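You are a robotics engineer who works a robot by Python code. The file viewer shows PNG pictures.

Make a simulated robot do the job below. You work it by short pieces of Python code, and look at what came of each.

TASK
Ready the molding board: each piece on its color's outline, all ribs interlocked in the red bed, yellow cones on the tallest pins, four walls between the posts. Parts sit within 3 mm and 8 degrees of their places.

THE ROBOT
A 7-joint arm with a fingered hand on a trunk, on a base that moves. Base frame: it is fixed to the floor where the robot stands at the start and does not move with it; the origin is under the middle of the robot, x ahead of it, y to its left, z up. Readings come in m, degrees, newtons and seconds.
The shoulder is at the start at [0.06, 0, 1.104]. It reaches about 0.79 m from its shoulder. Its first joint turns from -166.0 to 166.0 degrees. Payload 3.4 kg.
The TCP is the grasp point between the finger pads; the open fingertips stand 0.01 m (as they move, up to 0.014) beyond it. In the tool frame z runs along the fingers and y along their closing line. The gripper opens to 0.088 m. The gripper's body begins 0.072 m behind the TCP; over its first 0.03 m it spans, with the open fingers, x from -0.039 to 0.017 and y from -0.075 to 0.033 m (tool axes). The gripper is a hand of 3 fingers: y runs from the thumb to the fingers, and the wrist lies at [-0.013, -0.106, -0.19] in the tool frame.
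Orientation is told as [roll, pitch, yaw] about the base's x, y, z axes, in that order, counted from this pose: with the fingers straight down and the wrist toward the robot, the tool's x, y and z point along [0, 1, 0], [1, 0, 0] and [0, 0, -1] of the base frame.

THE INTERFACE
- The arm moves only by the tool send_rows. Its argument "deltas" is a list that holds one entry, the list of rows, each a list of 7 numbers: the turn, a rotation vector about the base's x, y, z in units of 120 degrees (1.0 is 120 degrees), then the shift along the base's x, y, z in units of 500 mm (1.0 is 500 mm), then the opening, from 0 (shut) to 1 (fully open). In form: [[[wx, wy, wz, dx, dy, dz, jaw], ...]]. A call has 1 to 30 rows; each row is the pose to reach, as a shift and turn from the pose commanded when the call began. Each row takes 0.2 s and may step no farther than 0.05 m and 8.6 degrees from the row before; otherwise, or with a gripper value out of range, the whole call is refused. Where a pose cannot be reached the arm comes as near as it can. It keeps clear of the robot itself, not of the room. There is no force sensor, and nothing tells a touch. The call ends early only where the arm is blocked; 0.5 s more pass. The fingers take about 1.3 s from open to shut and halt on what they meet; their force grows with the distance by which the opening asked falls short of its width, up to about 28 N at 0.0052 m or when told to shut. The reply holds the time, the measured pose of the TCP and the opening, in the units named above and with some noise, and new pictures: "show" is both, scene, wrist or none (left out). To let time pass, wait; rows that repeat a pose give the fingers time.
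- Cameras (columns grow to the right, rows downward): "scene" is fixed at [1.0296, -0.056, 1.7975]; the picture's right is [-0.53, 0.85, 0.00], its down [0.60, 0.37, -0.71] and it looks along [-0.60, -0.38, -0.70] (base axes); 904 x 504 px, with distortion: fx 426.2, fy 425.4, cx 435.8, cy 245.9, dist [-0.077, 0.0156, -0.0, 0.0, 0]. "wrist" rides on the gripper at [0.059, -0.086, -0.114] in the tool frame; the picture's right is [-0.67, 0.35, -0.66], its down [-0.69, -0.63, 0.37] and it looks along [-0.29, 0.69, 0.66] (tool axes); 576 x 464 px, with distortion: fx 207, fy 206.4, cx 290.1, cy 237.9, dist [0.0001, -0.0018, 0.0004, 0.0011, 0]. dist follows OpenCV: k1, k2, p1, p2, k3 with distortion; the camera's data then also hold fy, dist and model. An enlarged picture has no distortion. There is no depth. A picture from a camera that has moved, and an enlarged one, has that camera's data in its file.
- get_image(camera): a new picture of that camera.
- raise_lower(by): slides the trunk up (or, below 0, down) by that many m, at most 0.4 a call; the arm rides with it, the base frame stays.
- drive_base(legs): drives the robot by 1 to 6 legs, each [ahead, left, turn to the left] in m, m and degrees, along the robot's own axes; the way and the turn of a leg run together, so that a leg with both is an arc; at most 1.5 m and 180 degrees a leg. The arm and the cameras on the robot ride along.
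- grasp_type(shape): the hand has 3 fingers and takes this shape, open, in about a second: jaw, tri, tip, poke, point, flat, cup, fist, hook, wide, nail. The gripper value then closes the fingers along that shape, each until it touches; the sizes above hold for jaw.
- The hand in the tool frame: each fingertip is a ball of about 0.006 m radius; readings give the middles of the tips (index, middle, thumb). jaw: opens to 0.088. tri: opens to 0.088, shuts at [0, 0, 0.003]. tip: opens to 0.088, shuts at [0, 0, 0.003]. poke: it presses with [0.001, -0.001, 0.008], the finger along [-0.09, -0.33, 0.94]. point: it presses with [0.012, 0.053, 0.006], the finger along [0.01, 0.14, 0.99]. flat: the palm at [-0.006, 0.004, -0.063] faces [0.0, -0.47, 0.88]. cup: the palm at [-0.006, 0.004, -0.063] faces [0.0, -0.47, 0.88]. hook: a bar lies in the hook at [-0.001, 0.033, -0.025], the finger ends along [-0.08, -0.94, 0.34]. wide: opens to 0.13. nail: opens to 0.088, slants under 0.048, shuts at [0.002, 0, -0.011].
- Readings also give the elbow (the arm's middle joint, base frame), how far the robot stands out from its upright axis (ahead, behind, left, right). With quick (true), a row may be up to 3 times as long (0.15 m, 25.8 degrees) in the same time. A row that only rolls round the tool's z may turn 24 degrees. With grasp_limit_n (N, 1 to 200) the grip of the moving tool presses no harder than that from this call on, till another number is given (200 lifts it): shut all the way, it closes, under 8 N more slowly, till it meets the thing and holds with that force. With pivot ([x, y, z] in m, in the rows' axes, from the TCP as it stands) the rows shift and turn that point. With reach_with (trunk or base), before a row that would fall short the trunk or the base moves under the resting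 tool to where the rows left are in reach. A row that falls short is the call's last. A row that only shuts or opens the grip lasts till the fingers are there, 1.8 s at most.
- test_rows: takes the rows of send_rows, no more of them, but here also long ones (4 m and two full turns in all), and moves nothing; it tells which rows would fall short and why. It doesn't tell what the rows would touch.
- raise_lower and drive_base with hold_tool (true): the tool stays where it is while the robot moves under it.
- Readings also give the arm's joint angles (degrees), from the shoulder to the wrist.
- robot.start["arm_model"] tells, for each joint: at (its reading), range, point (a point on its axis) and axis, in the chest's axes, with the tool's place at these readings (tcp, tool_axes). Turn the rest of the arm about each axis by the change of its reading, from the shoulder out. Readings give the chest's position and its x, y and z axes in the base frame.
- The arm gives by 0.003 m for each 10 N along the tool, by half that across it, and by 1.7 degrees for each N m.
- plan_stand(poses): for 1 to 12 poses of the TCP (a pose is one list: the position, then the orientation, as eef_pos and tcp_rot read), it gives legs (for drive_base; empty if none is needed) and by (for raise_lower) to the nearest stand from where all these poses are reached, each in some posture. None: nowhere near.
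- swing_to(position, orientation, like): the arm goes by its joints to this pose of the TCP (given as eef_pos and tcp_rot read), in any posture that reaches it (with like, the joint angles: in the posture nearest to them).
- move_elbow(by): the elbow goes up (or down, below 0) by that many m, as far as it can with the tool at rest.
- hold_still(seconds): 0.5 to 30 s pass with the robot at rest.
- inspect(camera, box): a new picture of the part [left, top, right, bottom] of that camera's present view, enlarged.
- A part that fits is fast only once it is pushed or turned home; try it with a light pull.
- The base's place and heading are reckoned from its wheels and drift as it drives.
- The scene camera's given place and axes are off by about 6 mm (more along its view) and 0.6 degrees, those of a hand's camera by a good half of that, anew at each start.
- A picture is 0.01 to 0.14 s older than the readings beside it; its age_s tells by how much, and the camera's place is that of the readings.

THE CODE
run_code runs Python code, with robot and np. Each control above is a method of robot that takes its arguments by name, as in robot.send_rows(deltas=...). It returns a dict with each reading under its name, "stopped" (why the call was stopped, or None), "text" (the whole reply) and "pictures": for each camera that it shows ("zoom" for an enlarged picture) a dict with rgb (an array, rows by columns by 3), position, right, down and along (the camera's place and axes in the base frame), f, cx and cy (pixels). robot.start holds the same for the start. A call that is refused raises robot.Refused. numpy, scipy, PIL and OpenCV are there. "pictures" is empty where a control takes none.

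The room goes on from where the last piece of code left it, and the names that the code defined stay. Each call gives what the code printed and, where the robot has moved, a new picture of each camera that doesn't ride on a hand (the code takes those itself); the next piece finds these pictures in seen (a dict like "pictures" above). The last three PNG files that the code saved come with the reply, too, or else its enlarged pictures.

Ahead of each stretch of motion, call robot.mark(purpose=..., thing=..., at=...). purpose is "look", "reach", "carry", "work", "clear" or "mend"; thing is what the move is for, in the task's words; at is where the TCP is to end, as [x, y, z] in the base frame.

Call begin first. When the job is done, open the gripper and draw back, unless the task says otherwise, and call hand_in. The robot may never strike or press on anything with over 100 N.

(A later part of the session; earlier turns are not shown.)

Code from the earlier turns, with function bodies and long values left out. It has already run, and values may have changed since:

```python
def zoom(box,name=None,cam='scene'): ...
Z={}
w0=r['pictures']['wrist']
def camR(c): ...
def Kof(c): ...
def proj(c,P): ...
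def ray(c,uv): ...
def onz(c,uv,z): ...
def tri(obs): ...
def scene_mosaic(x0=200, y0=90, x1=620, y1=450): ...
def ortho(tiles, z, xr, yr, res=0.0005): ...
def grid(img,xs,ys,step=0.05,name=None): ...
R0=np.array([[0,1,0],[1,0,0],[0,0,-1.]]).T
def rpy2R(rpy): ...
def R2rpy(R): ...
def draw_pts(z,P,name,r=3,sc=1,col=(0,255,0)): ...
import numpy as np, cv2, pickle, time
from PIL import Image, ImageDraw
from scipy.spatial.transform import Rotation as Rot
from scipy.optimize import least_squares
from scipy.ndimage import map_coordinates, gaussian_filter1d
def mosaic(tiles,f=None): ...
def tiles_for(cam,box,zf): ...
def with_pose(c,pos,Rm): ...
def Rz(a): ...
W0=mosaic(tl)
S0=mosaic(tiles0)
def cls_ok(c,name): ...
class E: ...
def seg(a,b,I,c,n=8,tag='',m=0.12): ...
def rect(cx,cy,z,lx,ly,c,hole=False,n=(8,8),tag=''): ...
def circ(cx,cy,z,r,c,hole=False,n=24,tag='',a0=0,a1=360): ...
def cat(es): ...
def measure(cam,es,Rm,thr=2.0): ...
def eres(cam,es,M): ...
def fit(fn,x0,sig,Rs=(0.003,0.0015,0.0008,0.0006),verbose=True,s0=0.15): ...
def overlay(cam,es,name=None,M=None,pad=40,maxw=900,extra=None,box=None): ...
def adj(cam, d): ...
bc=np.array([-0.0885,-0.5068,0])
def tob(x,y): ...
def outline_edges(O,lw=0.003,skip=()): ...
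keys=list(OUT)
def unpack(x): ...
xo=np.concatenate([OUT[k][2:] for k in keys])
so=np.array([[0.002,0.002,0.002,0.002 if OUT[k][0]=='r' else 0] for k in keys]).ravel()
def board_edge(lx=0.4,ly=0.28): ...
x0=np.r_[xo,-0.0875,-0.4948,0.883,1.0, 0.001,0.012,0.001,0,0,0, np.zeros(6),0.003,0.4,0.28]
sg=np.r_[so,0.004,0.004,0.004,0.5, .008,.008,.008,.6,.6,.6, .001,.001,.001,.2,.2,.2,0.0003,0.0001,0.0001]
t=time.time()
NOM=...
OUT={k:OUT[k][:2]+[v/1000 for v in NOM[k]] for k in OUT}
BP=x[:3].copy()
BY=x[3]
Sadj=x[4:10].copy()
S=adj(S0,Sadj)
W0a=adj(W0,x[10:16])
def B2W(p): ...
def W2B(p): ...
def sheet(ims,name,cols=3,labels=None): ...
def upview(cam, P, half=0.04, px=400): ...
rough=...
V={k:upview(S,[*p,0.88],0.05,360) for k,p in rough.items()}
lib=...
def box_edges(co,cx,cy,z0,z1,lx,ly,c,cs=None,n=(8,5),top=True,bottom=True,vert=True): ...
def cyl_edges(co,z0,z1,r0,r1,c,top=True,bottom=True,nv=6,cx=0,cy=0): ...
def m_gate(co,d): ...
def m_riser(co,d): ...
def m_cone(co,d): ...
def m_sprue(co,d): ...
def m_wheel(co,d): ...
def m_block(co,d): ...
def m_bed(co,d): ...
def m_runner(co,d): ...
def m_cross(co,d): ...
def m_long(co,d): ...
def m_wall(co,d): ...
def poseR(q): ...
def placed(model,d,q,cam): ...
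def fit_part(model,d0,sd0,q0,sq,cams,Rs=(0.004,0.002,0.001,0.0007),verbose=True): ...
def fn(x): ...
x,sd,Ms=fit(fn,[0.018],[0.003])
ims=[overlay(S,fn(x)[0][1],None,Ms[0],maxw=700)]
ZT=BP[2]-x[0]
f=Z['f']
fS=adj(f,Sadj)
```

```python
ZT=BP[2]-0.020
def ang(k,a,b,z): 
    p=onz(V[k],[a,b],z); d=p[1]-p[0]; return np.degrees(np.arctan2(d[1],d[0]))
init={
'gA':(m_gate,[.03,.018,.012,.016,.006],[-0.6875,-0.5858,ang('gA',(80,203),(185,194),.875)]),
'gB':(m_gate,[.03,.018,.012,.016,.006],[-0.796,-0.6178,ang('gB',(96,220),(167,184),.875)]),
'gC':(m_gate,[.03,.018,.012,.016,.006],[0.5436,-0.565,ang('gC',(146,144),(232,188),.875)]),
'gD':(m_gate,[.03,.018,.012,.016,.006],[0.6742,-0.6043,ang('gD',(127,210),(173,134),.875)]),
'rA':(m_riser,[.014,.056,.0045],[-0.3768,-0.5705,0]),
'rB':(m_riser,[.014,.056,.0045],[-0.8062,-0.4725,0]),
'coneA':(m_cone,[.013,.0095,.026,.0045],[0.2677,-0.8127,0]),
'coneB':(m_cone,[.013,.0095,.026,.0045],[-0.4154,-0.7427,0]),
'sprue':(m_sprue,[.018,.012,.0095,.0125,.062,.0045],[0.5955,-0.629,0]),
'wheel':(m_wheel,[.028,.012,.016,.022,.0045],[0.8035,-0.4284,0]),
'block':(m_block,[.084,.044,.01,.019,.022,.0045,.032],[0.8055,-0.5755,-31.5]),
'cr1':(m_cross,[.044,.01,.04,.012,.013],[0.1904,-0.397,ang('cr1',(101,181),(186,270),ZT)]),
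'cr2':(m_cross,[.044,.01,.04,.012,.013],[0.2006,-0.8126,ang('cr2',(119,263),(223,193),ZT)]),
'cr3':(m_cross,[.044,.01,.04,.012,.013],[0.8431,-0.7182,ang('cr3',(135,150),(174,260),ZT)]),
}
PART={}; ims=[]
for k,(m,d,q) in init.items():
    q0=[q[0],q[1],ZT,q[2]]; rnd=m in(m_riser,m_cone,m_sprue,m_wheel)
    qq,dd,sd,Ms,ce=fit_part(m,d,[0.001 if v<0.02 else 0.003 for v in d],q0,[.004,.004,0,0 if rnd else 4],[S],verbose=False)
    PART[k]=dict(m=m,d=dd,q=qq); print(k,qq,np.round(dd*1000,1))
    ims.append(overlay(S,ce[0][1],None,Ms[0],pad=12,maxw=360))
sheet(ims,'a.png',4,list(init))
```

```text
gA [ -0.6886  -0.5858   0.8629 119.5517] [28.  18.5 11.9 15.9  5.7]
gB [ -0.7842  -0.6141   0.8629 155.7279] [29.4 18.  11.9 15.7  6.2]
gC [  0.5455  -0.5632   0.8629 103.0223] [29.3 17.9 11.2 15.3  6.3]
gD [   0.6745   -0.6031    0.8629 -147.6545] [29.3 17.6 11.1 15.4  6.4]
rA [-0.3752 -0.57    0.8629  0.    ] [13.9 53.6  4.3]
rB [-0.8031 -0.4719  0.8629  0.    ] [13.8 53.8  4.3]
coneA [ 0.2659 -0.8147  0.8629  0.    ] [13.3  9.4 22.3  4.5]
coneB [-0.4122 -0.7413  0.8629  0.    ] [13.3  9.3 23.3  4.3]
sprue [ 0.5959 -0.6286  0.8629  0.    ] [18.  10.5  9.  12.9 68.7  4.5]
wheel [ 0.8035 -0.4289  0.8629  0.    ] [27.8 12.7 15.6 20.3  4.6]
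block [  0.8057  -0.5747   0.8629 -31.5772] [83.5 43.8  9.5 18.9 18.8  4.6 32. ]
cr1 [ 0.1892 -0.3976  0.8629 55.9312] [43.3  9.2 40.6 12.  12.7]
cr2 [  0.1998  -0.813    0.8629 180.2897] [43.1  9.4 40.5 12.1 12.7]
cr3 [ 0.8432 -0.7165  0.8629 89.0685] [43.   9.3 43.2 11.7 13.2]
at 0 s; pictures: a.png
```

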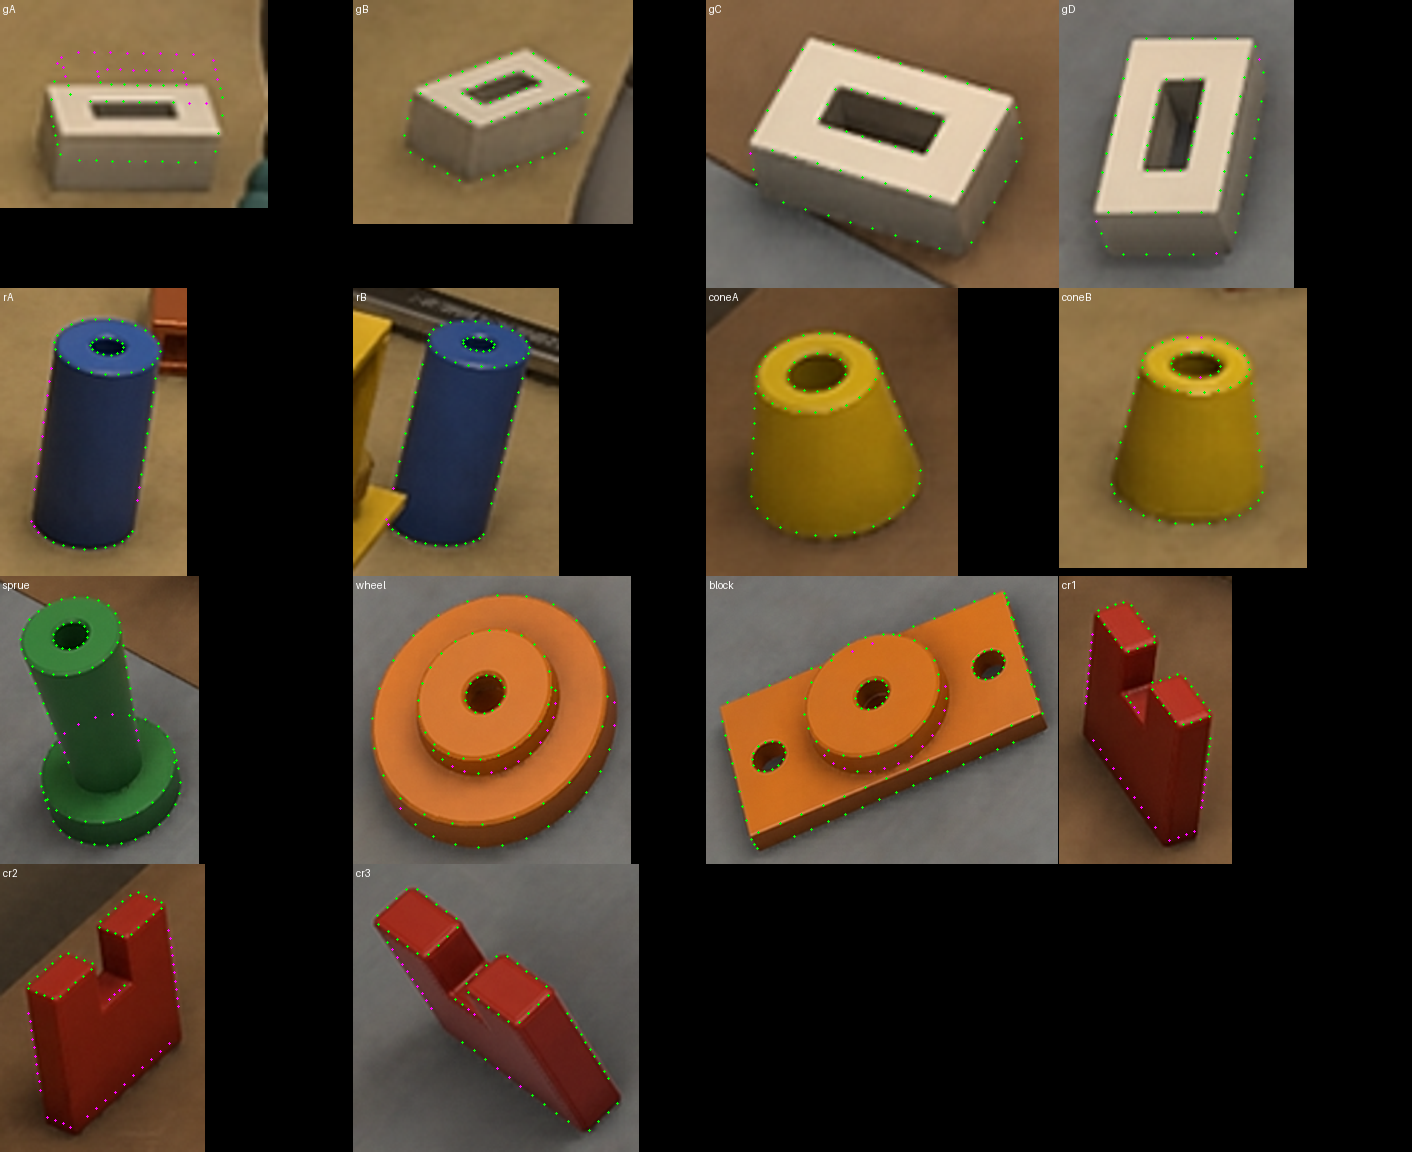

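```python
src=open('lib2.py').read().replace("(r/g>1.9)&(r>55)&(b/g>0.55)","(r/g>2.0)&(r>28)&(b/g>0.5)").replace("(b/r>1.4)&(b/g>1.2)","(b/r>1.25)&(b/g>1.1)").replace("(r>60)&(b/r>0.6)&(g/r>0.8)","(r>50)&(b/r>0.6)&(g/r>0.8)")
open('lib2.py','w').write(src); exec(src)
cS=adj(Z['c'] if False else zoom([310,195,460,295]),Sadj)
def mid_ang(c,a,b,z):
    p=onz(c,[a,b],z); d=p[1]-p[0]; return [*(p.mean(0)[:2]),np.degrees(np.arctan2(d[1],d[0]))],np.linalg.norm(d)
init2={'gA':(m_gate,[.0295,.018,.012,.0155,.006],[-0.677,-0.583,119.5]),
'cr1':(m_cross,[.0435,.0095,.043,.012,.013],[0.191,-0.397,56]),'cr2':(m_cross,[.0435,.0095,.043,.012,.013],[0.202,-0.811,180.3]),'cr3':(m_cross,[.0435,.0095,.043,.012,.013],[0.8432,-0.7165,89]),
'bed':(m_bed,[.24,.056,.014,.108,-.108,.0045,-.065,0,.065,.012,.046],[0.593,-0.374,8.85]),
'runner':(m_runner,[.248,.02,.014,.069,-.071,.0045],[0.5745,-0.4725,-5.07])}
for k,(a,b) in {'w1':((641,150),(435,396)),'w2':((584,129),(374,369)),'w3':((580,54),(248,415)),'w4':((527,35),(189,391))}.items():
    q,L=mid_ang(cS,a,b,ZT+0.066); print(k,q,L); init2[k]=(m_wall,[L,.01,.066],q)
print(onz(cS,[(452,477),(436,468),(389,450),(271,496),(213,470)],ZT), onz(cS,[(752,433),(738,428)],ZT))
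init2['long']=(m_long,[.2,.0095,.026,.012,.013,-.065,0,.065],[0.2405,-0.4545,1.0])
ims=[]
for k,(m,d,q) in init2.items():
    q0=[q[0],q[1],ZT,q[2]]
    qq,dd,sd,Ms,ce=fit_part(m,d,[0.001 if abs(v)<0.02 else 0.003 for v in d],q0,[.004,.004,0,2],[S],verbose=False)
    PART[k]=dict(m=m,d=dd,q=qq); print(k,qq,np.round(dd*1000,1))
    ims.append(overlay(S,ce[0][1],None,Ms[0],pad=12,maxw=360 if k[0] in 'gc' else 560))
sheet(ims[:4],'a.png',4); sheet(ims[4:],'b.png',3)
```

```text
w1 [np.float64(0.3409005244829549), np.float64(-0.5871173823162643), np.float64(3.7699036951117098)] 0.22656454588622252
w2 [np.float64(0.343106804983688), np.float64(-0.6276298964424102), np.float64(3.757928683617638)] 0.22610128529602022
w3 [np.float64(0.34505893493780204), np.float64(-0.6676550035271444), np.float64(3.514105989916695)] 0.3470646799830911
w4 [np.float64(0.34808246890727723), np.float64(-0.7070614246265016), np.float64(3.7135200237809913)] 0.34871980612268066
[[ 0.4542 -0.5752  0.8629]
 [ 0.4538 -0.5868  0.8629]
 [ 0.4574 -0.6177  0.8629]
 [ 0.5189 -0.653   0.8629]
 [ 0.5219 -0.6932  0.8629]] [[ 0.3367 -0.4483  0.8629]
 [ 0.3378 -0.4571  0.8629]]
gA [ -0.6765  -0.5825   0.8629 121.1613] [29.2 18.3 11.9 15.4  6.1]
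cr1 [ 0.1912 -0.3967  0.8629 55.9485] [43.2  9.2 42.7 12.  12.7]
cr2 [  0.2019  -0.811    0.8629 180.3019] [43.   9.3 42.7 12.1 12. ]
cr3 [ 0.8431 -0.7165  0.8629 89.0687] [43.   9.1 43.1 11.8 12.9]
bed [ 0.5946 -0.3729  0.8629  8.9216] [ 239.    55.4   15.7  107.7 -107.6    4.7  -64.8   -0.1   64.7   11.5   45.4]
runner [ 0.5755 -0.4708  0.8629 -5.2634] [246.8  20.   15.8  69.8 -69.6   4.6]
w1 [ 0.3416 -0.5872  0.8629  3.2073] [226.5  10.9  67.9]
w2 [ 0.3451 -0.6261  0.8629  3.1802] [226.   10.9  69.8]
w3 [ 0.3434 -0.6697  0.8629  3.1723] [348.4  11.   64.9]
w4 [ 0.3425 -0.7132  0.8629  3.1528] [350.2  11.   60.7]
long [ 0.2397 -0.454   0.8629  0.9205] [198.9   9.2  27.1  12.   13.6 -65.1  -0.   64.7]
at 0 s; pictures: a.png, b.png
```

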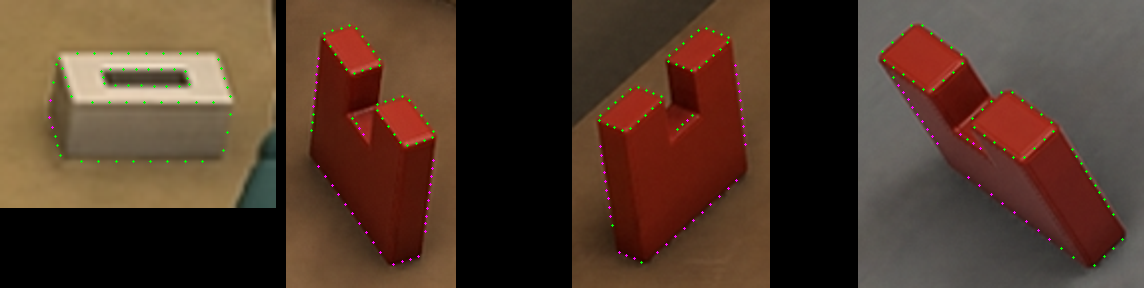

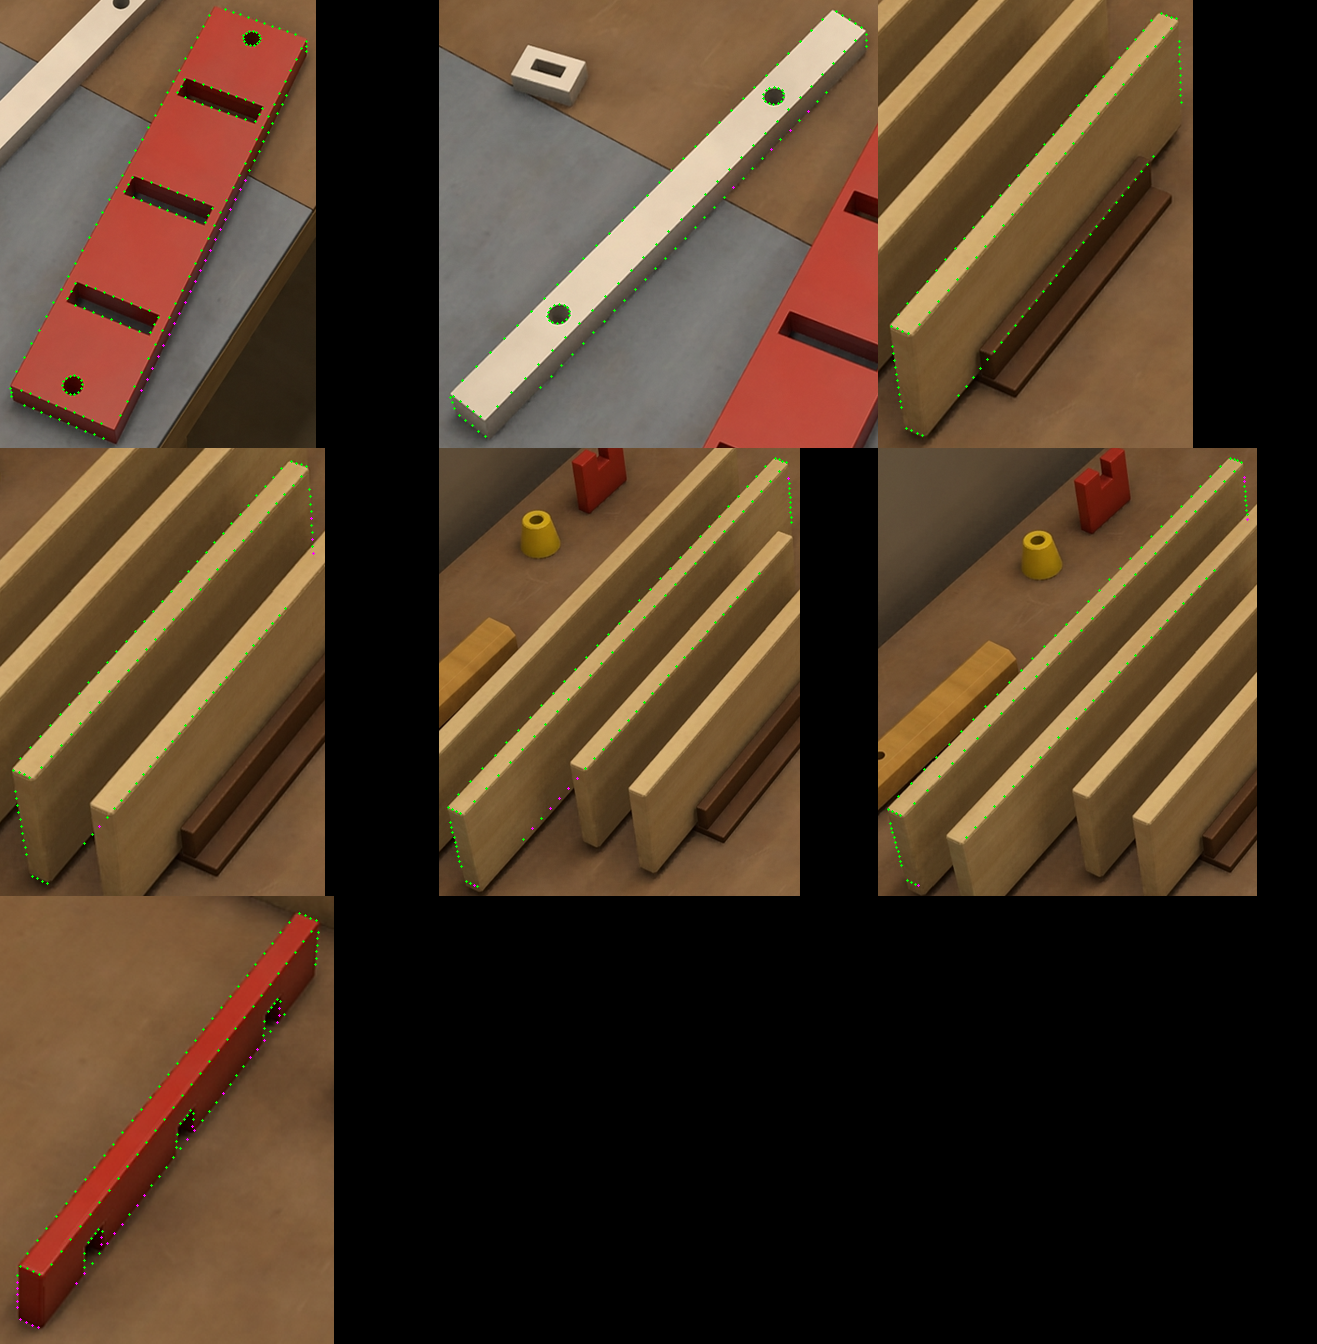

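```python
PIN={'wheel':(90,76),'blockC':(-30,69),'blockL':(-62,69),'blockR':(2,69),'runL':(-69,5),'runR':(71,5),'sprue':(-142,5),'ri1':(-115,-65),'ri2':(155,-65),'bedL':(-88,-65),'bedR':(128,-65),'g1':(-30,31),'g2':(90,31),'g3':(-50,-21),'g4':(100,-21)}
ims=[];lab=[]
def ruler(v,P,name=None):
    im=Image.fromarray(v['rgb']); d=ImageDraw.Draw(im); r=np.array(v['right'])
    for h in range(0,45,5):
        a,b=proj(v,[P+[0,0,h/1000]-r*0.004,P+[0,0,h/1000]+r*0.004]); 
        d.line([tuple(b),(b[0]+8,b[1])],fill=(0,255,255)); d.line([tuple(a),(a[0]-8,a[1])],fill=(0,255,255)); d.text((b[0]+10,b[1]-5),str(h),fill=(0,255,255))
    return im
for k in ['wheel','blockC','blockR','runR','sprue','ri2','bedR','g2']:
    P=B2W([PIN[k][0]/1000,PIN[k][1]/1000,0]); ims.append(ruler(upview(S,P+[0,0,0.018],0.022,350),P)); lab.append(k)
for k in ['wheel','g2','g1','g3']:
    P=B2W([PIN[k][0]/1000,PIN[k][1]/1000,0]); ims.append(ruler(upview(W0a,P+[0,0,0.012],0.02,350),P)); lab.append(k+' wrist')
sheet(ims,'a.png',4,lab)
def orthoB(cam,z,xr,yr,res,T=None):
    # top view in board axes at height z over the board top
    c=with_pose(cam,W2B(cam['position']),camR(cam)@Rz(BY)); 
    return ortho([c],z,xr,yr,res)
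ims=[]
for cam,(x,y) in [(S,(.183,.123)),(S,(.183,-.123)),(S,(-.183,-.123)),(S,(-.183,.123)),(W0a,(.183,.123))]:
    o,xs,ys=orthoB(cam,0.045,(x-.03,x+.03),(y-.03,y+.03),0.00014); ims.append(grid(o,xs,ys,0.01))
sheet(ims,'b.png',3)
```

```text
at 0 s; pictures: a.png, b.png
```

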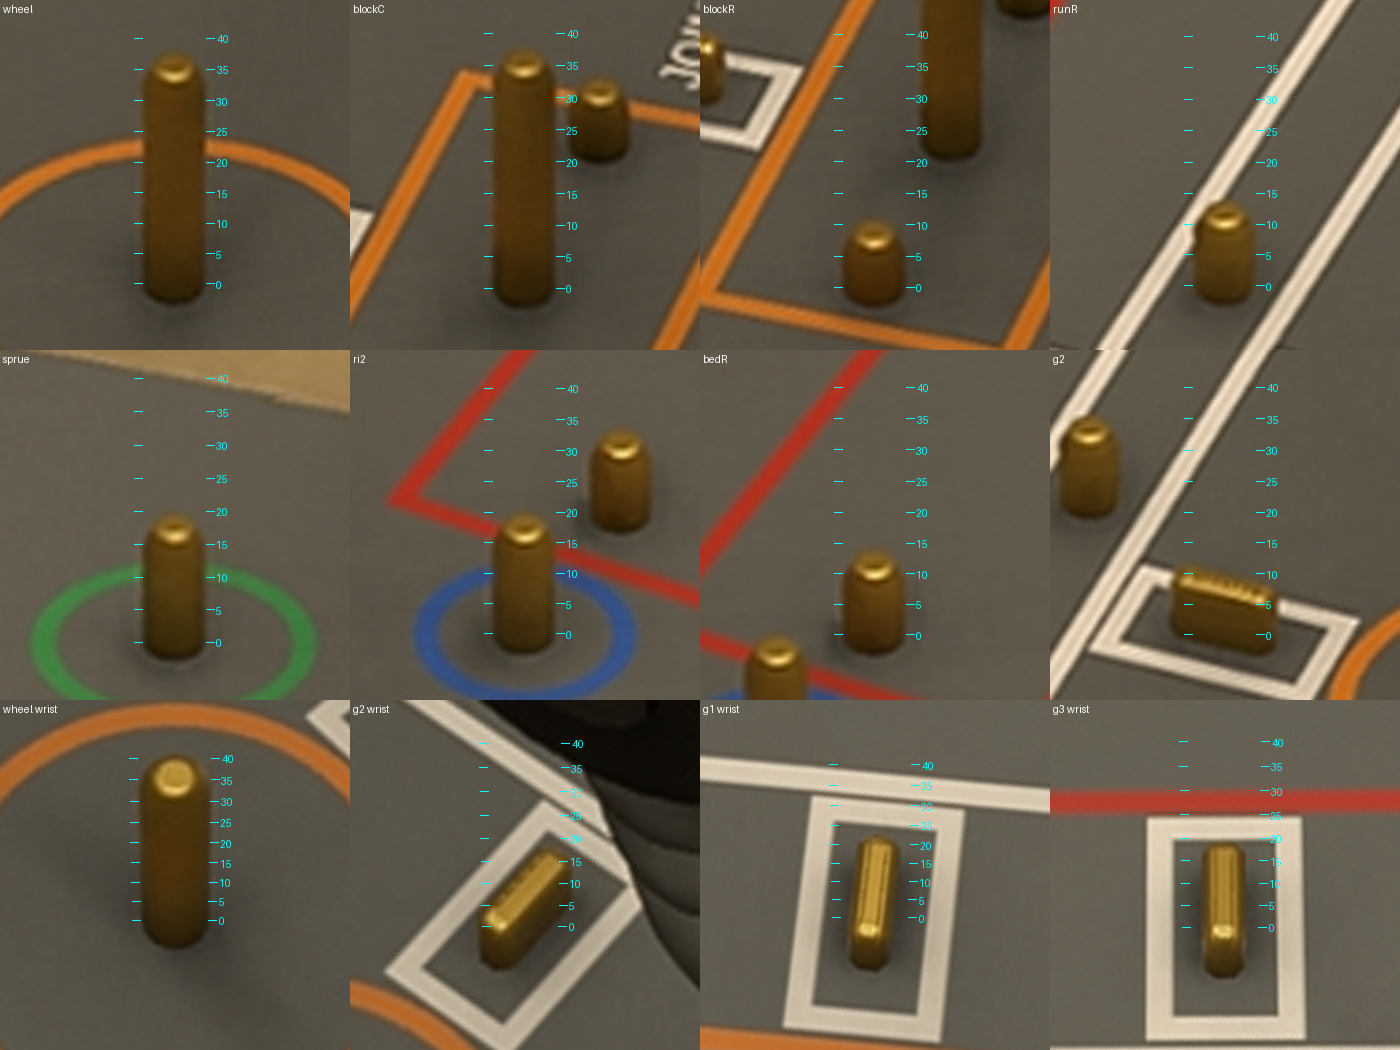

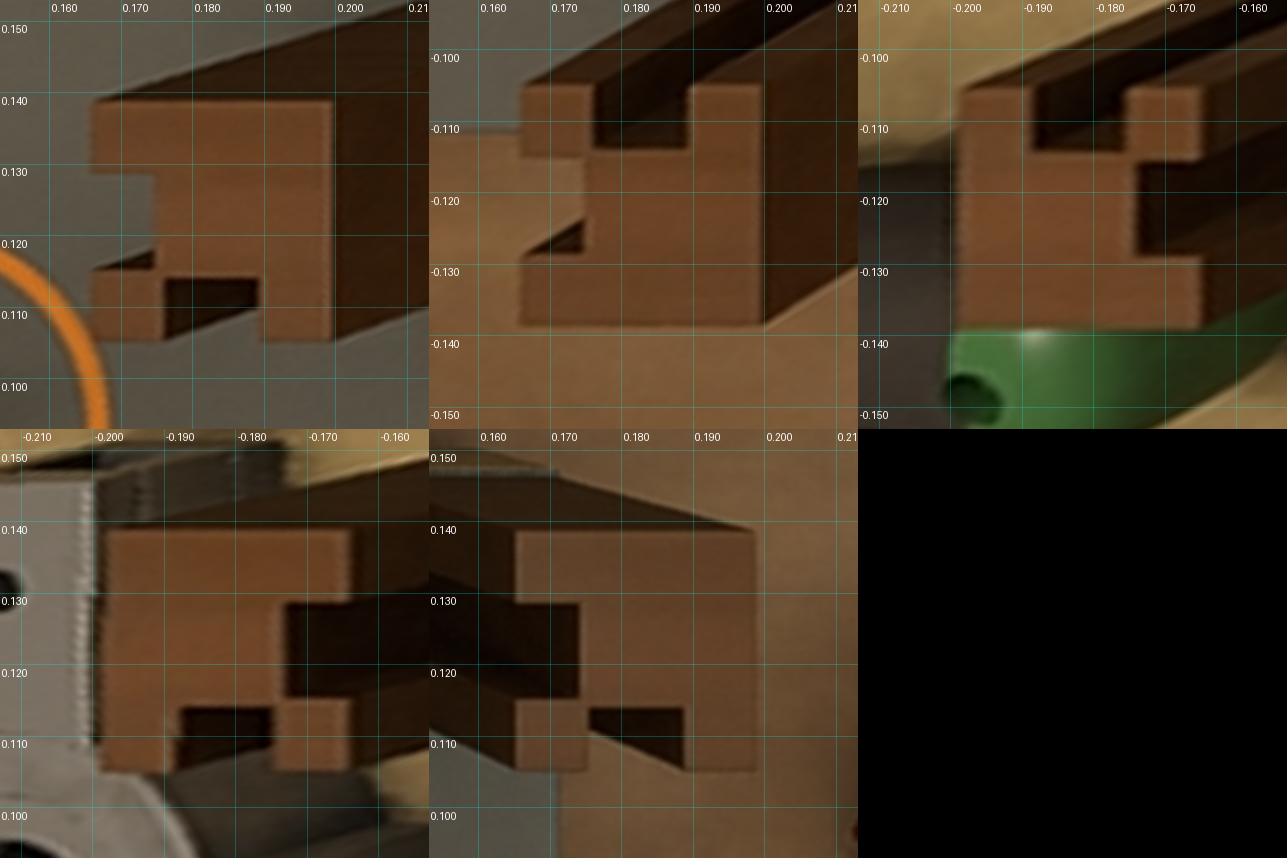

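```python
lib=r'''
AM=robot.start['arm_model']; AQ=np.array(AM['at']); AP=np.array(AM['point']); AA=np.array(AM['axis']); AA=AA/np.linalg.norm(AA,axis=1)[:,None]; ARG=np.array(AM['range'])
_U,_s,_V=np.linalg.svd(np.array(AM['tool_axes']).T); ATR=_U@_V
def fk(q):
    R=np.eye(3);t=np.zeros(3);pts=[]
    for i in range(7):
        pts.append(R@AP[i]+t)
        Ri=Rot.from_rotvec(AA[i]*np.radians(q[i]-AQ[i])).as_matrix(); t=R@(AP[i]-Ri@AP[i])+t; R=R@Ri
    return R@np.array(AM['tcp'])+t,R@ATR,np.array(pts)
def ik(p,R,q0,base=(0,0,0),zc=1.1038,wq=0.002,up=0.0):
    Rb=Rz(base[2]); pc=Rb.T@(np.array(p)-[base[0],base[1],zc]); Rc=Rb.T@R
    def f(q):
        a,B,pts=fk(q); return np.r_[(a-pc)*1000,Rot.from_matrix(B@Rc.T).as_rotvec()*300,(q-q0)*wq,up*(0.3-pts[3][2])]
    s=least_squares(f,np.clip(q0,ARG[:,0]+.1,ARG[:,1]-.1),bounds=(ARG[:,0],ARG[:,1]),max_nfev=60)
    a,B,pts=fk(s.x); return s.x,np.linalg.norm(s.fun[:6]),pts@Rb.T+[base[0],base[1],zc]
def toolR(yaw,lean=0,side=0):
    """yaw: heading of tool y. lean>0: wrist goes lower/back (fingers point forward); lean<0: hand more upright"""
    return Rz(yaw)@Rot.from_euler('xy',[side,-lean],degrees=True).as_matrix()@R0
def reach(p,yaw,base,lean=0):
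    R=toolR(yaw,lean); w=np.array(p)+R@[-0.013,-0.106,-0.19]; sh=np.array([base[0],base[1],1.104])+Rz(base[2])@[0.06,0,0]
    az=np.degrees(np.arctan2(*(w-sh)[1::-1]))-base[2]; best=None
    for q5,q6 in[(90,60),(-90,60),(0,40),(0,-40)]:
        rel=(yaw-az-base[2]+180)%360-180
        q,e,pts=ik(p,R,np.array([-az,50,0,70,q5,q6,0.]),base,up=3)
        if best is None or e<best[1]-0.05: best=(q,e,pts)
    return np.linalg.norm(w-sh),best
'''
open('lib4.py','w').write(lib); exec(lib)
for i in (3,): print(fk(AQ)[0], np.linalg.norm(AP[3]-AP[1]),np.linalg.norm(AP[5]-AP[3]))
for q in ([0,0,0,0,0,0,0],[0,45,0,70,0,0,0],[0,45,0,70,0,30,0]):
    a,B,pts=fk(np.array(q,float)); print(q,a,R2rpy(B),pts[3],pts[5])
z=zoom([520,85,610,165],'a.png')
```

```text
[-0.0494 -0.3459  0.0609] 0.2626141275712333 0.3125023039915065
[0, 0, 0, 0, 0, 0, 0] [0.0925 0.0127 0.7866] [-179.9971  -37.094   179.998 ] [0.0962 0.0001 0.2606] [0.0624 0.0001 0.5713]
[0, 45, 0, 70, 0, 0, 0] [ 0.7484  0.0126 -0.059 ] [ -0.0013 -27.906   -0.0034] [0.2701 0.0001 0.1599] [0.566  0.0001 0.0593]
[0, 45, 0, 70, 0, 30, 0] [ 0.6649  0.0126 -0.1344] [-0.0027  2.094  -0.0049] [0.2701 0.0001 0.1599] [0.566  0.0001 0.0593]
at 0 s; pictures: a.png
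```

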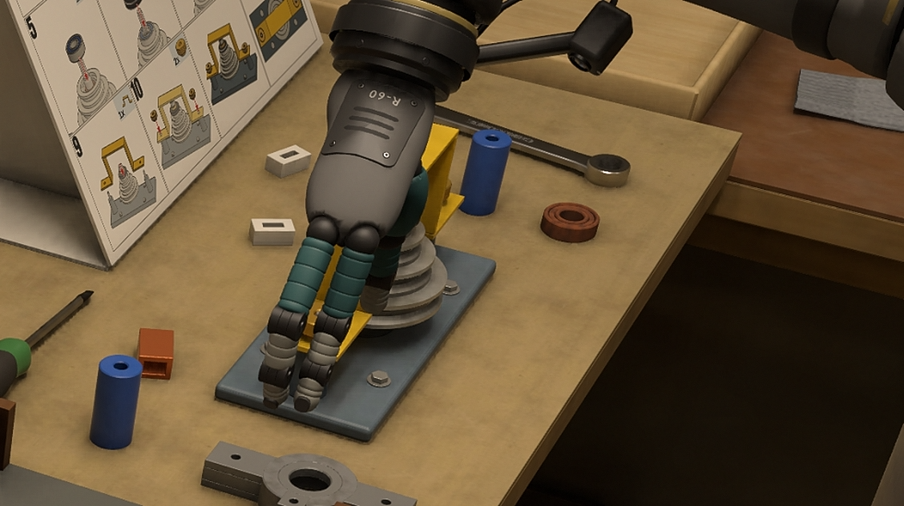

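```python
zs=adj(z,Sadj)
print('plate',onz(zs,[(495,262),(368,433),(217,388)],ZT+0.008))
def ony(c,uv,y):
    d=ray(c,uv); o=np.array(c['position']); return o+d*((y-o[1])/d[:,1])[:,None]
for y in(-0.455,-0.46): print(y,ony(zs,[(458,128),(464,197),(437,232),(371,315),(337,362),(446,275)],y))
cs=adj(Z['c'],Sadj); print('poster',onz(cs,[(358,489),(511,330),(190,441)],ZT))
p0=onz(cs,(358,489),ZT)
def onx(c,uv,x):
    d=ray(c,uv); o=np.array(c['position']); return o+d*((x-o[0])/d[:,0])[:,None]
print(onx(cs,[(244,193)],p0[0]))
dS=adj(Z['d'],Sadj); p1=onz(dS,[(757,265),(530,505)],ZT); print('poster2',p1,onx(dS,[(488,13)],p1[0][0]))
print('bench back',onz(cS,[(10,362),(350,60)],ZT),'front',onz(fS,[(751,257),(590,503)],ZT), onz(zs,[(740,132),(505,500)],ZT))
for name,p,yaws,base in [('gA',[-0.6765,-0.5825,.875],[-149,31,-59,121],(-0.5,-0.15,0)),('gB',[-0.784,-0.614,.875],[-114,66],(-0.5,-0.15,0)),('rB',[-0.803,-0.472,.905],[-90,-120,-60],(-0.5,-0.15,0)),
   ('g3',B2W([-.05,-.021,.012]),[1,181],(-0.5,-0.15,0)),('g1',B2W([-.03,.031,.012]),[1,181],(-0.5,-0.15,0)),('ri2',B2W([.155,-.065,.045]),[-35],(-0.5,-0.15,0))]:
    for y in yaws:
        D,(q,e,pts)=reach(p,y,base); print(name,y,'D %.3f'%D,'err %.1f'%e,np.round(q),pts[3])
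```

```text
plate [[-0.7162 -0.4288  0.8709]
 [-0.457  -0.4245  0.8709]
 [-0.4558 -0.5303  0.8709]]
-0.455 [[-0.6315 -0.455   1.0008]
 [-0.6911 -0.455   0.9249]
 [-0.6389 -0.455   0.9222]
 [-0.5167 -0.455   0.9185]
 [-0.4596 -0.455   0.9126]
 [-0.6921 -0.455   0.8644]]
-0.46 [[-0.6515 -0.46    0.9911]
 [-0.7119 -0.46    0.9143]
 [-0.659  -0.46    0.9116]
 [-0.5354 -0.46    0.9078]
 [-0.4775 -0.46    0.9018]
 [-0.7128 -0.46    0.8531]]
poster [[-0.5773 -0.6642  0.8629]
 [-0.9979 -0.669   0.8629]
 [-0.5757 -0.8553  0.8629]]
[[-0.5773 -0.8157  1.1237]]
poster2 [[ 0.9706 -0.6402  0.8629]
 [ 1.1709 -0.6363  0.8629]] [[ 0.9706 -0.818   1.0981]]
bench back [[ 0.523  -0.8512  0.8629]
 [ 0.1961 -0.857   0.8629]] front [[ 0.5525 -0.3122  0.8629]
 [ 0.7905 -0.3081  0.8629]] [[-1.0252 -0.3382  0.8629]
 [-0.4419 -0.3252  0.8629]]
gA -149 D 0.399 err 0.0 [ 79.  45. -41. 106.  13.   9.  34.] [-0.4202 -0.3541  1.2685]
gA 31 D 0.594 err 16.0 [ 129.   89.   53.   14.  -34.  113. -146.] [-0.5811 -0.37    1.0879]
gA -59 D 0.463 err 0.0 [ 132.   47.    1.   87.   52.   46. -109.] [-0.5802 -0.3109  1.2558]
gA 121 D 0.546 err 0.0 [103.  67. -13.  50. -16.  87. 133.] [-0.5008 -0.3955  1.1738]
gB -114 D 0.480 err 0.0 [124.  51.  -9.  81.  53.  20. -60.] [-0.5692 -0.3314  1.242 ]
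gB 66 D 0.680 err 87.6 [ 130.   88.   54.   14.  121. -111.   -6.] [-0.5834 -0.3689  1.094 ]
rB -90 D 0.434 err 0.0 [ 151.   38.    1.   96.   55.   39. -102.] [-0.6027 -0.2423  1.2872]
rB -120 D 0.392 err 0.0 [148.  31.   3. 108.  65.  15. -86.] [-0.5766 -0.2399  1.3086]
rB -60 D 0.489 err 0.0 [ 155.   49.    5.   77.   38.   61. -112.] [-0.6346 -0.2464  1.2499]
g3 1 D 0.428 err 0.0 [  64.   38.    1.   98.   56.   40. -107.] [-0.3536 -0.3181  1.2872]
g3 181 D 0.538 err 0.0 [ 34.  62. -12.  56. -14.  90. 139.] [-0.2393 -0.2949  1.1953]
g1 1 D 0.393 err 0.0 [  58.   33.    2.  108.   63.   34. -110.] [-0.3478 -0.293   1.3049]
g1 181 D 0.522 err 0.0 [ 24.  59. -19.  64.  -6.  88. 142.] [-0.2246 -0.2577  1.2122]
ri2 -35 D 0.546 err 0.0 [ 37.  61.  -8.  51.  17.  32. -15.] [-0.2458 -0.3     1.2009]
at 0 s; pictures: none, as the robot has not moved
```

```python
lib=r'''
from scipy.spatial.transform import Slerp
TC_p=np.array([0.059,-0.086,-0.114]); TC_R=camR(w0)@rpy2R(robot.start['tcp_rot'])   # camera axes (rows) in the tool frame
LOG=[]; ST=dict(jaw=1.0,r=robot.start,stand=0)
def camnow(): return robot.get_image(camera='wrist')['pictures']['wrist']
def tool_of(c):
    R=camR(c).T@TC_R; return np.array(c['position'])-R@TC_p,R
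def here(): return tool_of(camnow())
def note(r,show=True):
    ST['r']=r; c=camnow(); p,R=tool_of(c); LOG.append(dict(r={k:v for k,v in r.items() if k not in('pictures','text')},cam={k:v for k,v in c.items() if k!='rgb'},stand=ST['stand']))
    if show: print('t %.1f'%r['time_s'],'p',p,'rpy',np.round(R2rpy(R),2),'w',r['width'],'q',r['joint angles'],'STOPPED: %s'%r['stopped'] if r['stopped'] else '')
    return p,R
def make_path(p0,R0_,wps,blend=0.04,vmax=0.044,wmax=7.6,acc=0.016,vend=0.003,jaw0=None,vstart=0.006):
    """wps: list of (p,R or None,jaw or None[,vlimit]); R/jaw None = interpolate on the way. returns poses per row"""
    jaw0=ST['jaw'] if jaw0 is None else jaw0
    P=[np.array(p0)]+[np.array(w[0],float) for w in wps]; Rs=[R0_]+[w[1] for w in wps]; J=[jaw0]+[w[2] for w in wps]; VL=[w[3] if len(w)>3 else vmax for w in wps]
    L=np.r_[0,np.cumsum([max(np.linalg.norm(b-a),1e-5) for a,b in zip(P[:-1],P[1:])])]
    if Rs[-1] is None: Rs[-1]=[x for x in Rs if x is not None][-1]
    if J[-1] is None: J[-1]=[x for x in J if x is not None][-1]
    s=np.linspace(0,L[-1],1500); X=np.array([np.interp(s,L,np.array(P)[:,k]) for k in range(3)]).T
    for i in range(1,len(P)-1):
        b=blend[i-1] if np.ndim(blend) else blend
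        b0=min(b,(L[i]-L[i-1])*(0.5 if i>1 else 0.8)); b1=min(b,(L[i+1]-L[i])*(0.5 if i<len(P)-2 else 0.8))
        A=P[i]+(P[i-1]-P[i])*b0/(L[i]-L[i-1]); C=P[i]+(P[i+1]-P[i])*b1/(L[i+1]-L[i]); k=(s>L[i]-b0)&(s<L[i]+b1); u=((s[k]-L[i]+b0)/(b0+b1+1e-12))[:,None]
        X[k]=(1-u)**2*A+2*u*(1-u)*P[i]+u*u*C
    ki=[i for i,x in enumerate(Rs) if x is not None]; Q=Slerp(L[ki],Rot.from_matrix([Rs[i] for i in ki]))(np.clip(s,0,L[-1]))
    kj=[i for i,x in enumerate(J) if x is not None]; Jw=np.interp(s,L[kj],[J[i] for i in kj])
    dx=np.linalg.norm(np.diff(X,axis=0),axis=1); da=np.degrees((Q[1:]*Q[:-1].inv()).magnitude())
    de=np.maximum(np.maximum(dx,da*vmax/wmax),1e-9); se=np.r_[0,np.cumsum(de)]
    v=np.array(VL)[np.clip(np.searchsorted(L,s,side='right')-1,0,len(VL)-1)].astype(float); v[0]=min(v[0],vstart); v[-1]=min(v[-1],vend)
    for i in range(1,len(v)): v[i]=min(v[i],np.sqrt(v[i-1]**2+2*acc*de[i-1]))
    for i in range(len(v)-2,-1,-1): v[i]=min(v[i],np.sqrt(v[i+1]**2+2*acc*de[i]))
    T=np.r_[0,np.cumsum(de/(0.5*(v[1:]+v[:-1])))]; n=max(1,int(np.ceil(T[-1]))); idx=np.interp(np.arange(1,n+1)*T[-1]/n,T,np.arange(len(s)))
    out=[]
    for u in idx:
        i=min(int(u),len(s)-2); fr=u-i
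        out.append((X[i]*(1-fr)+X[i+1]*fr,(Rot.from_rotvec((Q[i+1]*Q[i].inv()).as_rotvec()*fr)*Q[i]).as_matrix(),Jw[i]*(1-fr)+Jw[i+1]*fr))
    return out
def to_rows(p0,R0_,poses):
    rows=[]
    for p,R,j in poses:
        w=np.degrees(Rot.from_matrix(R@R0_.T).as_rotvec())/120
        rows.append([float(x) for x in np.r_[w,(p-p0)/0.5,np.clip(j,0,1)]])
    return rows
def go(wps,test=False,limit=None,check=True,**kw):
    p0,R0_=here(); poses=make_path(p0,R0_,wps,**kw); rows=to_rows(p0,R0_,poses)
    if test or check:
        sub=rows if len(rows)<=30 else [rows[int(i)] for i in np.linspace(0,len(rows)-1,30)]
        t=robot.test_rows(deltas=[sub])['text']
        if test: print(len(rows),'rows;',t.split('\n')[0]); return poses
        if not t.startswith('every row'): raise RuntimeError(t)
    if len(rows)>30: raise RuntimeError('%d rows'%len(rows))
    a=dict(deltas=[rows]); 
    if limit: a['grasp_limit_n']=limit
    r=robot.send_rows(**a); ST['jaw']=rows[-1][6]; p,R=note(r)
    e=p-poses[-1][0]; print('   %d rows, off by'%len(rows),np.round(e*1000,2),'mm',np.round(np.degrees(Rot.from_matrix(R@poses[-1][1].T).as_rotvec()),2))
    return r
def jaw(j,limit=None):
    a=dict(deltas=[[[0,0,0,0,0,0,float(j)]]])
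    if limit: a['grasp_limit_n']=limit
    r=robot.send_rows(**a); ST['jaw']=j; note(r); print('   tips',r['fingertips']); return r
def mark(purpose,thing,at): robot.mark(purpose=purpose,thing=thing,at=[round(float(v),4) for v in at])
SHOTS=[]
def shot(pts=None,zf=4,pad=12,box=None,extra=()):
    """enlarged wrist picture over the given points (reported frame)"""
    c=camnow(); tl=[]
    if pts is not None:
        pts=np.atleast_2d(pts); k=(pts-c['position'])@camR(c)[2]>0.02; uv=proj(c,pts[k]); uv=uv[(uv[:,0]>-60)&(uv[:,0]<636)&(uv[:,1]>-60)&(uv[:,1]<524)]
        box=np.r_[uv.min(0)-pad,uv.max(0)+pad]
    tl=tiles_for('wrist',box if box is not None else [0,0,576,464],zf)
    for e in extra:
        uv=proj(c,e); tl+=tiles_for('wrist',np.r_[uv.min(0)-pad,uv.max(0)+pad],6)
    m=mosaic(tl); m['full']=c['rgb']; m['stand']=ST['stand']; m['tips']=np.array(ST['r']['fingertips']); m['width']=ST['r']['width']; SHOTS.append(m); return m
'''
open('lib5.py','w').write(lib); exec(lib)
W0['stand']=0; W0['tips']=np.array(robot.start['fingertips']); SHOTS.append(W0)
note(robot.start)
for name,p,yaws in [('gA',[-0.6765,-0.5825,.875],[31]),('gA up',[-0.6765,-0.5825,1.0],[31]),('gB',[-0.784,-0.614,.875],[-114]),('rB',[-0.803,-0.472,.905],[-90,-60,-30]),
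   ('g3',B2W([-.05,-.021,.012]),[1]),('g1',B2W([-.03,.031,.012]),[1]),('ri1',B2W([-.115,-.065,.045]),[-45,-90]),('rA',[-0.375,-0.57,.905],[-90])]:
    for y in yaws:
        D,(q,e,pts)=reach(p,y,(-0.66,-0.15,0)); print(name,y,'D %.3f'%D,'err %.1f'%e,np.round(q),pts[3])
mark('reach','white gate',[-0.6765,-0.5825,0.875])
r=robot.drive_base(legs=[[-0.66,-0.15,0]]); ST['stand']=1; print(r['text']); note(r)
```

```text
t 0.0 p [-0.0521 -0.3454  1.1621] rpy [-0.1 -0.1  0. ] w 0.0874 q [-9.7, -32.5, -107.0, 78.0, 5.7, 97.5, -98.1] 
gA 31 D 0.525 err 0.0 [ 125.   65.   32.   62.   -3.   85. -133.] [-0.7262 -0.3632  1.1891]
gA up 31 D 0.531 err 0.0 [ 126.   53.   36.   59.    1.   98. -128.] [-0.7158 -0.3425  1.2389]
gB -114 D 0.395 err 0.0 [113.  36.  -0. 107.  45.  -1. -44.] [-0.669  -0.317   1.2942]
rB -90 D 0.306 err 0.0 [ 135.   18.   -0.  130.   82.   26. -120.] [-0.6785 -0.2307  1.3409]
rB -60 D 0.357 err 0.0 [ 142.   26.    3.  117.   56.   44. -123.] [-0.7107 -0.2414  1.3233]
rB -30 D 0.412 err 0.0 [ 144.   35.    8.  103.   36.   60. -130.] [-0.7381 -0.258   1.2986]
g3 1 D 0.522 err 0.0 [ 46.  57.  -2.  64.  45.  41. -78.] [-0.4337 -0.3203  1.2174]
g1 1 D 0.499 err 0.0 [ 40.  52.  -1.  74.  48.  34. -77.] [-0.4265 -0.296   1.2387]
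ri1 -45 D 0.466 err 0.0 [ 39.  42. -11.  86.  26.  17. -23.] [-0.4495 -0.2805  1.2766]
ri1 -90 D 0.491 err 0.0 [ 21.  49. -26.  77. -18.  36.  68.] [-0.4011 -0.2419  1.251 ]
rA -90 D 0.379 err 0.0 [ 17.  38. -45. 112.  16.   9.  26.] [-0.4328 -0.2267  1.2929]
time_s: 4.1
eef_pos: [-0.7213, -0.4934, 1.1633]
tcp_rot: [-0.1, -0.1, -0.3]
width: 0.0875
shape: jaw
fingertips: [[0.0049, 0.0492, 0.0022], [-0.0088, 0.0497, 0.0023], [-0.0006, -0.0501, 0.0014]]
joint angles: [-9.6, -32.5, -106.9, 78.1, 5.7, 97.5, -98.1]
elbow: [-0.7483, -0.2024, 1.3185]
trunk travel left (down, up): [-0.577, 0.013]
robot x, y, heading: [-0.6662, -0.1449, -0.3]
stands out: [0.274, 0.279, 0.273, 0.398]
chest position: [-0.6681, -0.1463, 1.1043]
chest axes: [[1.0, -0.0058, 0.0015], [0.0058, 1.0, 0.0], [-0.0015, 0.0, 1.0]]
t 4.1 p [-0.7206 -0.4927  1.1635] rpy [-0.05 -0.2  -0.39] w 0.0875 q [-9.6, -32.5, -106.9, 78.1, 5.7, 97.5, -98.1]
at 4 s; pictures: scene
```

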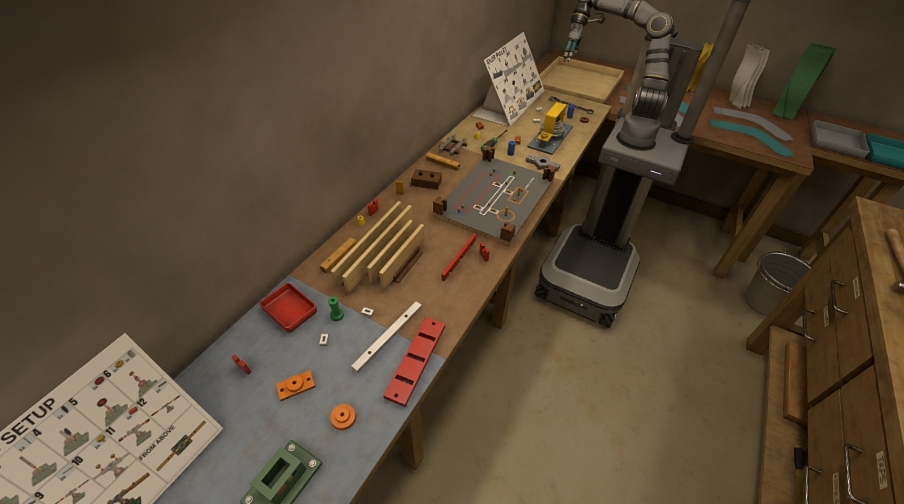

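```python
s1=shot(zf=3,extra=[B2W([[-.2,-.14,0],[.2,.14,0],[-.2,.14,0],[.2,-.14,0]])])
Image.fromarray(s1['rgb']).resize((1300,int(1300*s1['rgb'].shape[0]/s1['rgb'].shape[1])),Image.LANCZOS).save('a.png')
z=zoom([500,85,620,165],'b.png')
```

```text
at 4 s; pictures: a.png, b.png
```

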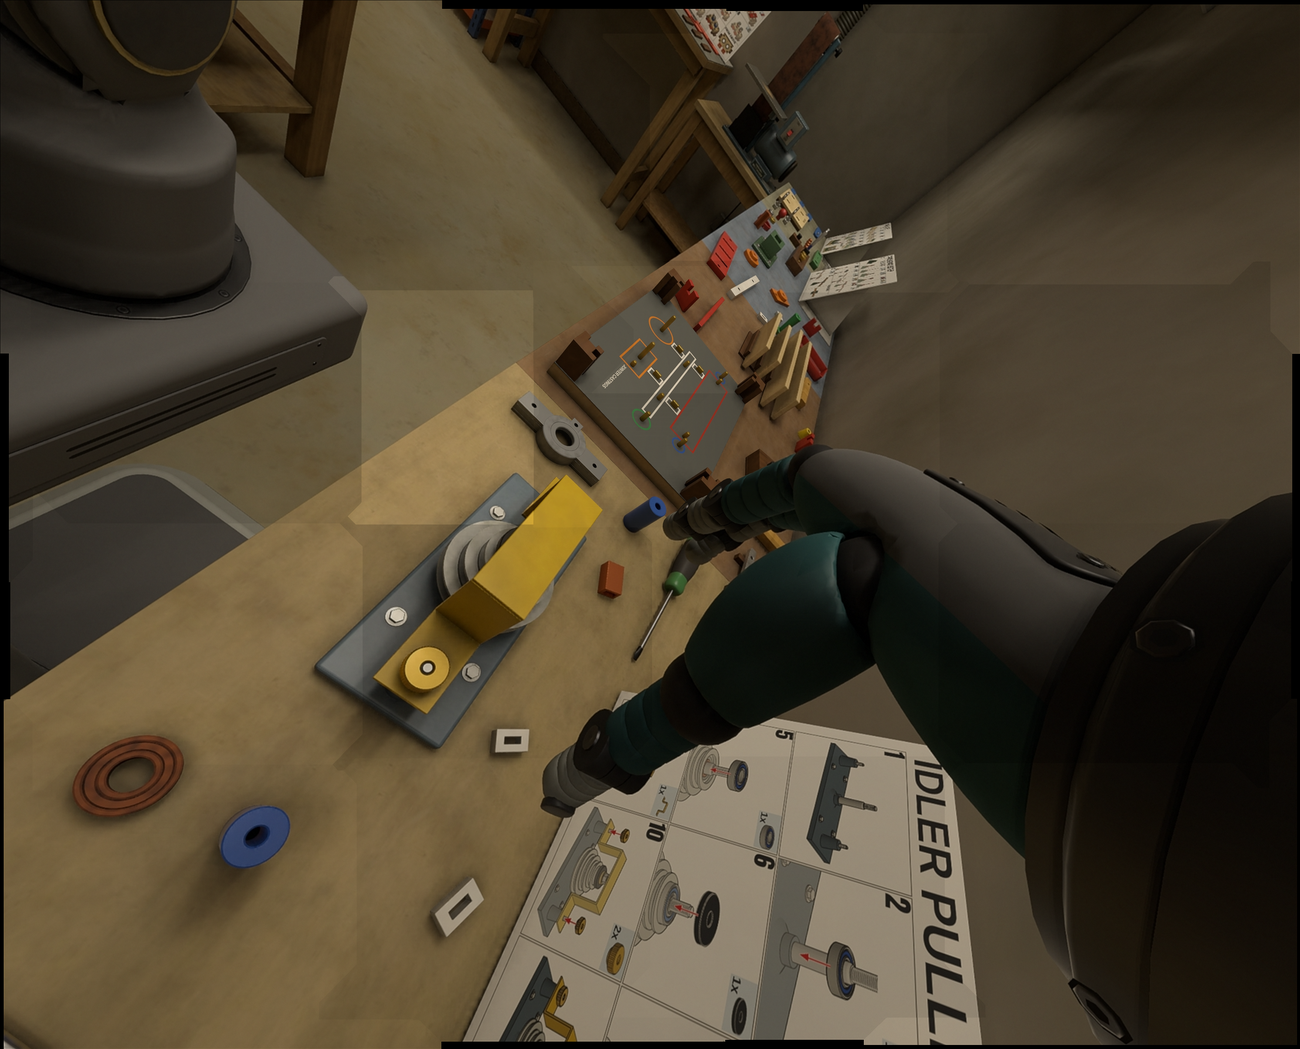

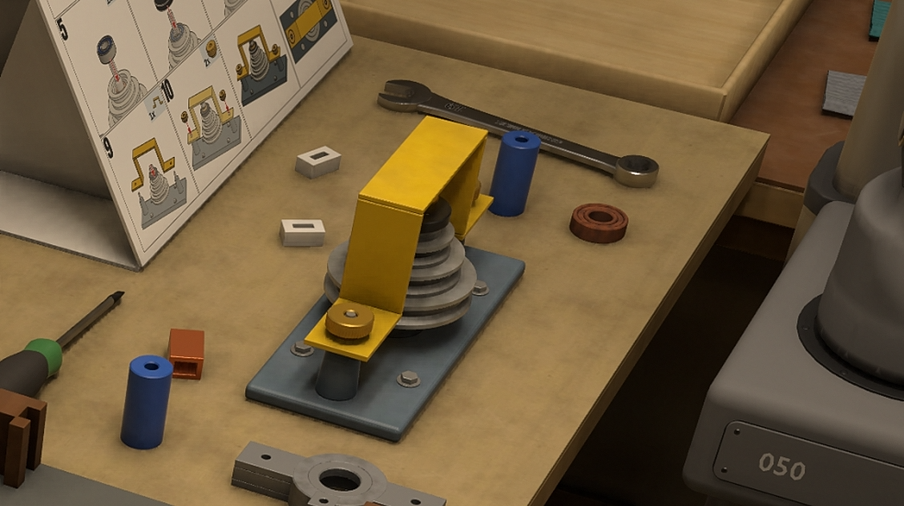

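```python
lib=r'''
def post_edges():
    es=[]; h=POSTH
    for sx in(-1,1):
        for sy in(-1,1):
            pl=np.array([(165.3,138.7),(198.7,138.7),(198.7,105.3),(188.7,105.3),(188.7,114.2),(175.3,114.2),(175.3,105.3),(165.3,105.3),(165.3,115.3),(174.2,115.3),(174.2,128.7),(165.3,128.7)])/1000
            for a,b in zip(pl,np.roll(pl,-1,0)):
                d=(b-a)/np.linalg.norm(b-a); I=np.array([d[1]*sx,-d[0]*sy,0]); n=6 if np.linalg.norm(b-a)>0.02 else 2
                es.append(seg([a[0]*sx,a[1]*sy,h],[b[0]*sx,b[1]*sy,h],I,'brown',n,'post',0.25 if n==2 else 0.1))
    return es
POSTH=0.045; COVERED=set(); USEPOSTS=False
def board_es(): 
    es=outline_edges(OUT,0.0031,COVERED)+board_edge()+(post_edges() if USEPOSTS else [])
    return [e.tf(Rz(BY),BP) for e in es]
def toW(c,T):   # reported camera -> world, T = (dx,dy,dz,dyaw) about the point TO
    R=Rz(T[3]); return with_pose(c,R@(np.array(c['position'])-TO)+TO+T[:3],camR(c)@R.T)
def he_apply(c,he):
    p,R=tool_of(c); return with_pose(c,np.array(c['position'])+R@he[:3],camR(c)@Rot.from_rotvec(R@np.radians(he[3:6])).as_matrix().T)
def toolW(cw,he):   # true tool pose from a true camera pose
    R=camR(cw).T@TC_R@Rot.from_rotvec(np.radians(he[3:6])).as_matrix().T
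    return np.array(cw['position'])-R@(TC_p+he[:3]),R
'''
open('lib6.py','w').write(lib); exec(lib)
HE=np.r_[0,0,0,rpy2R([0,0,0]).T@[0.32,-0.277,-0.04]]; print(HE)
c1=he_apply(s1,HE); BES=board_es()
x,sd,Ms=fit(lambda x:[(adj(c1,x),BES)],np.zeros(6),[.006,.006,.002,.15,.15,.5],Rs=(0.008,0.004,0.002,0.001)); print(x,sd)
ims=[overlay(adj(c1,x),BES,None,Ms[0],maxw=800)]
ca=adj(c1,x)
for k in['gA','gB','rA','rB']:
    P=PART[k]; es=placed(P['m'],P['d'],P['q'],ca); ims.append(overlay(ca,es,None,None,pad=25,maxw=330))
ims[0].save('a.png'); sheet(ims[1:],'b.png',4)
```

```text
[ 0.     0.     0.    -0.277  0.32   0.04 ]
  edges 618/852, median |res| 0.09 mm, inl 519
[ 0.0046 -0.0059 -0.0014 -0.0077  0.0526  0.515 ] [0.0002 0.0004 0.0004 0.0451 0.0208 0.0149]
at 4 s; pictures: a.png, b.png
```

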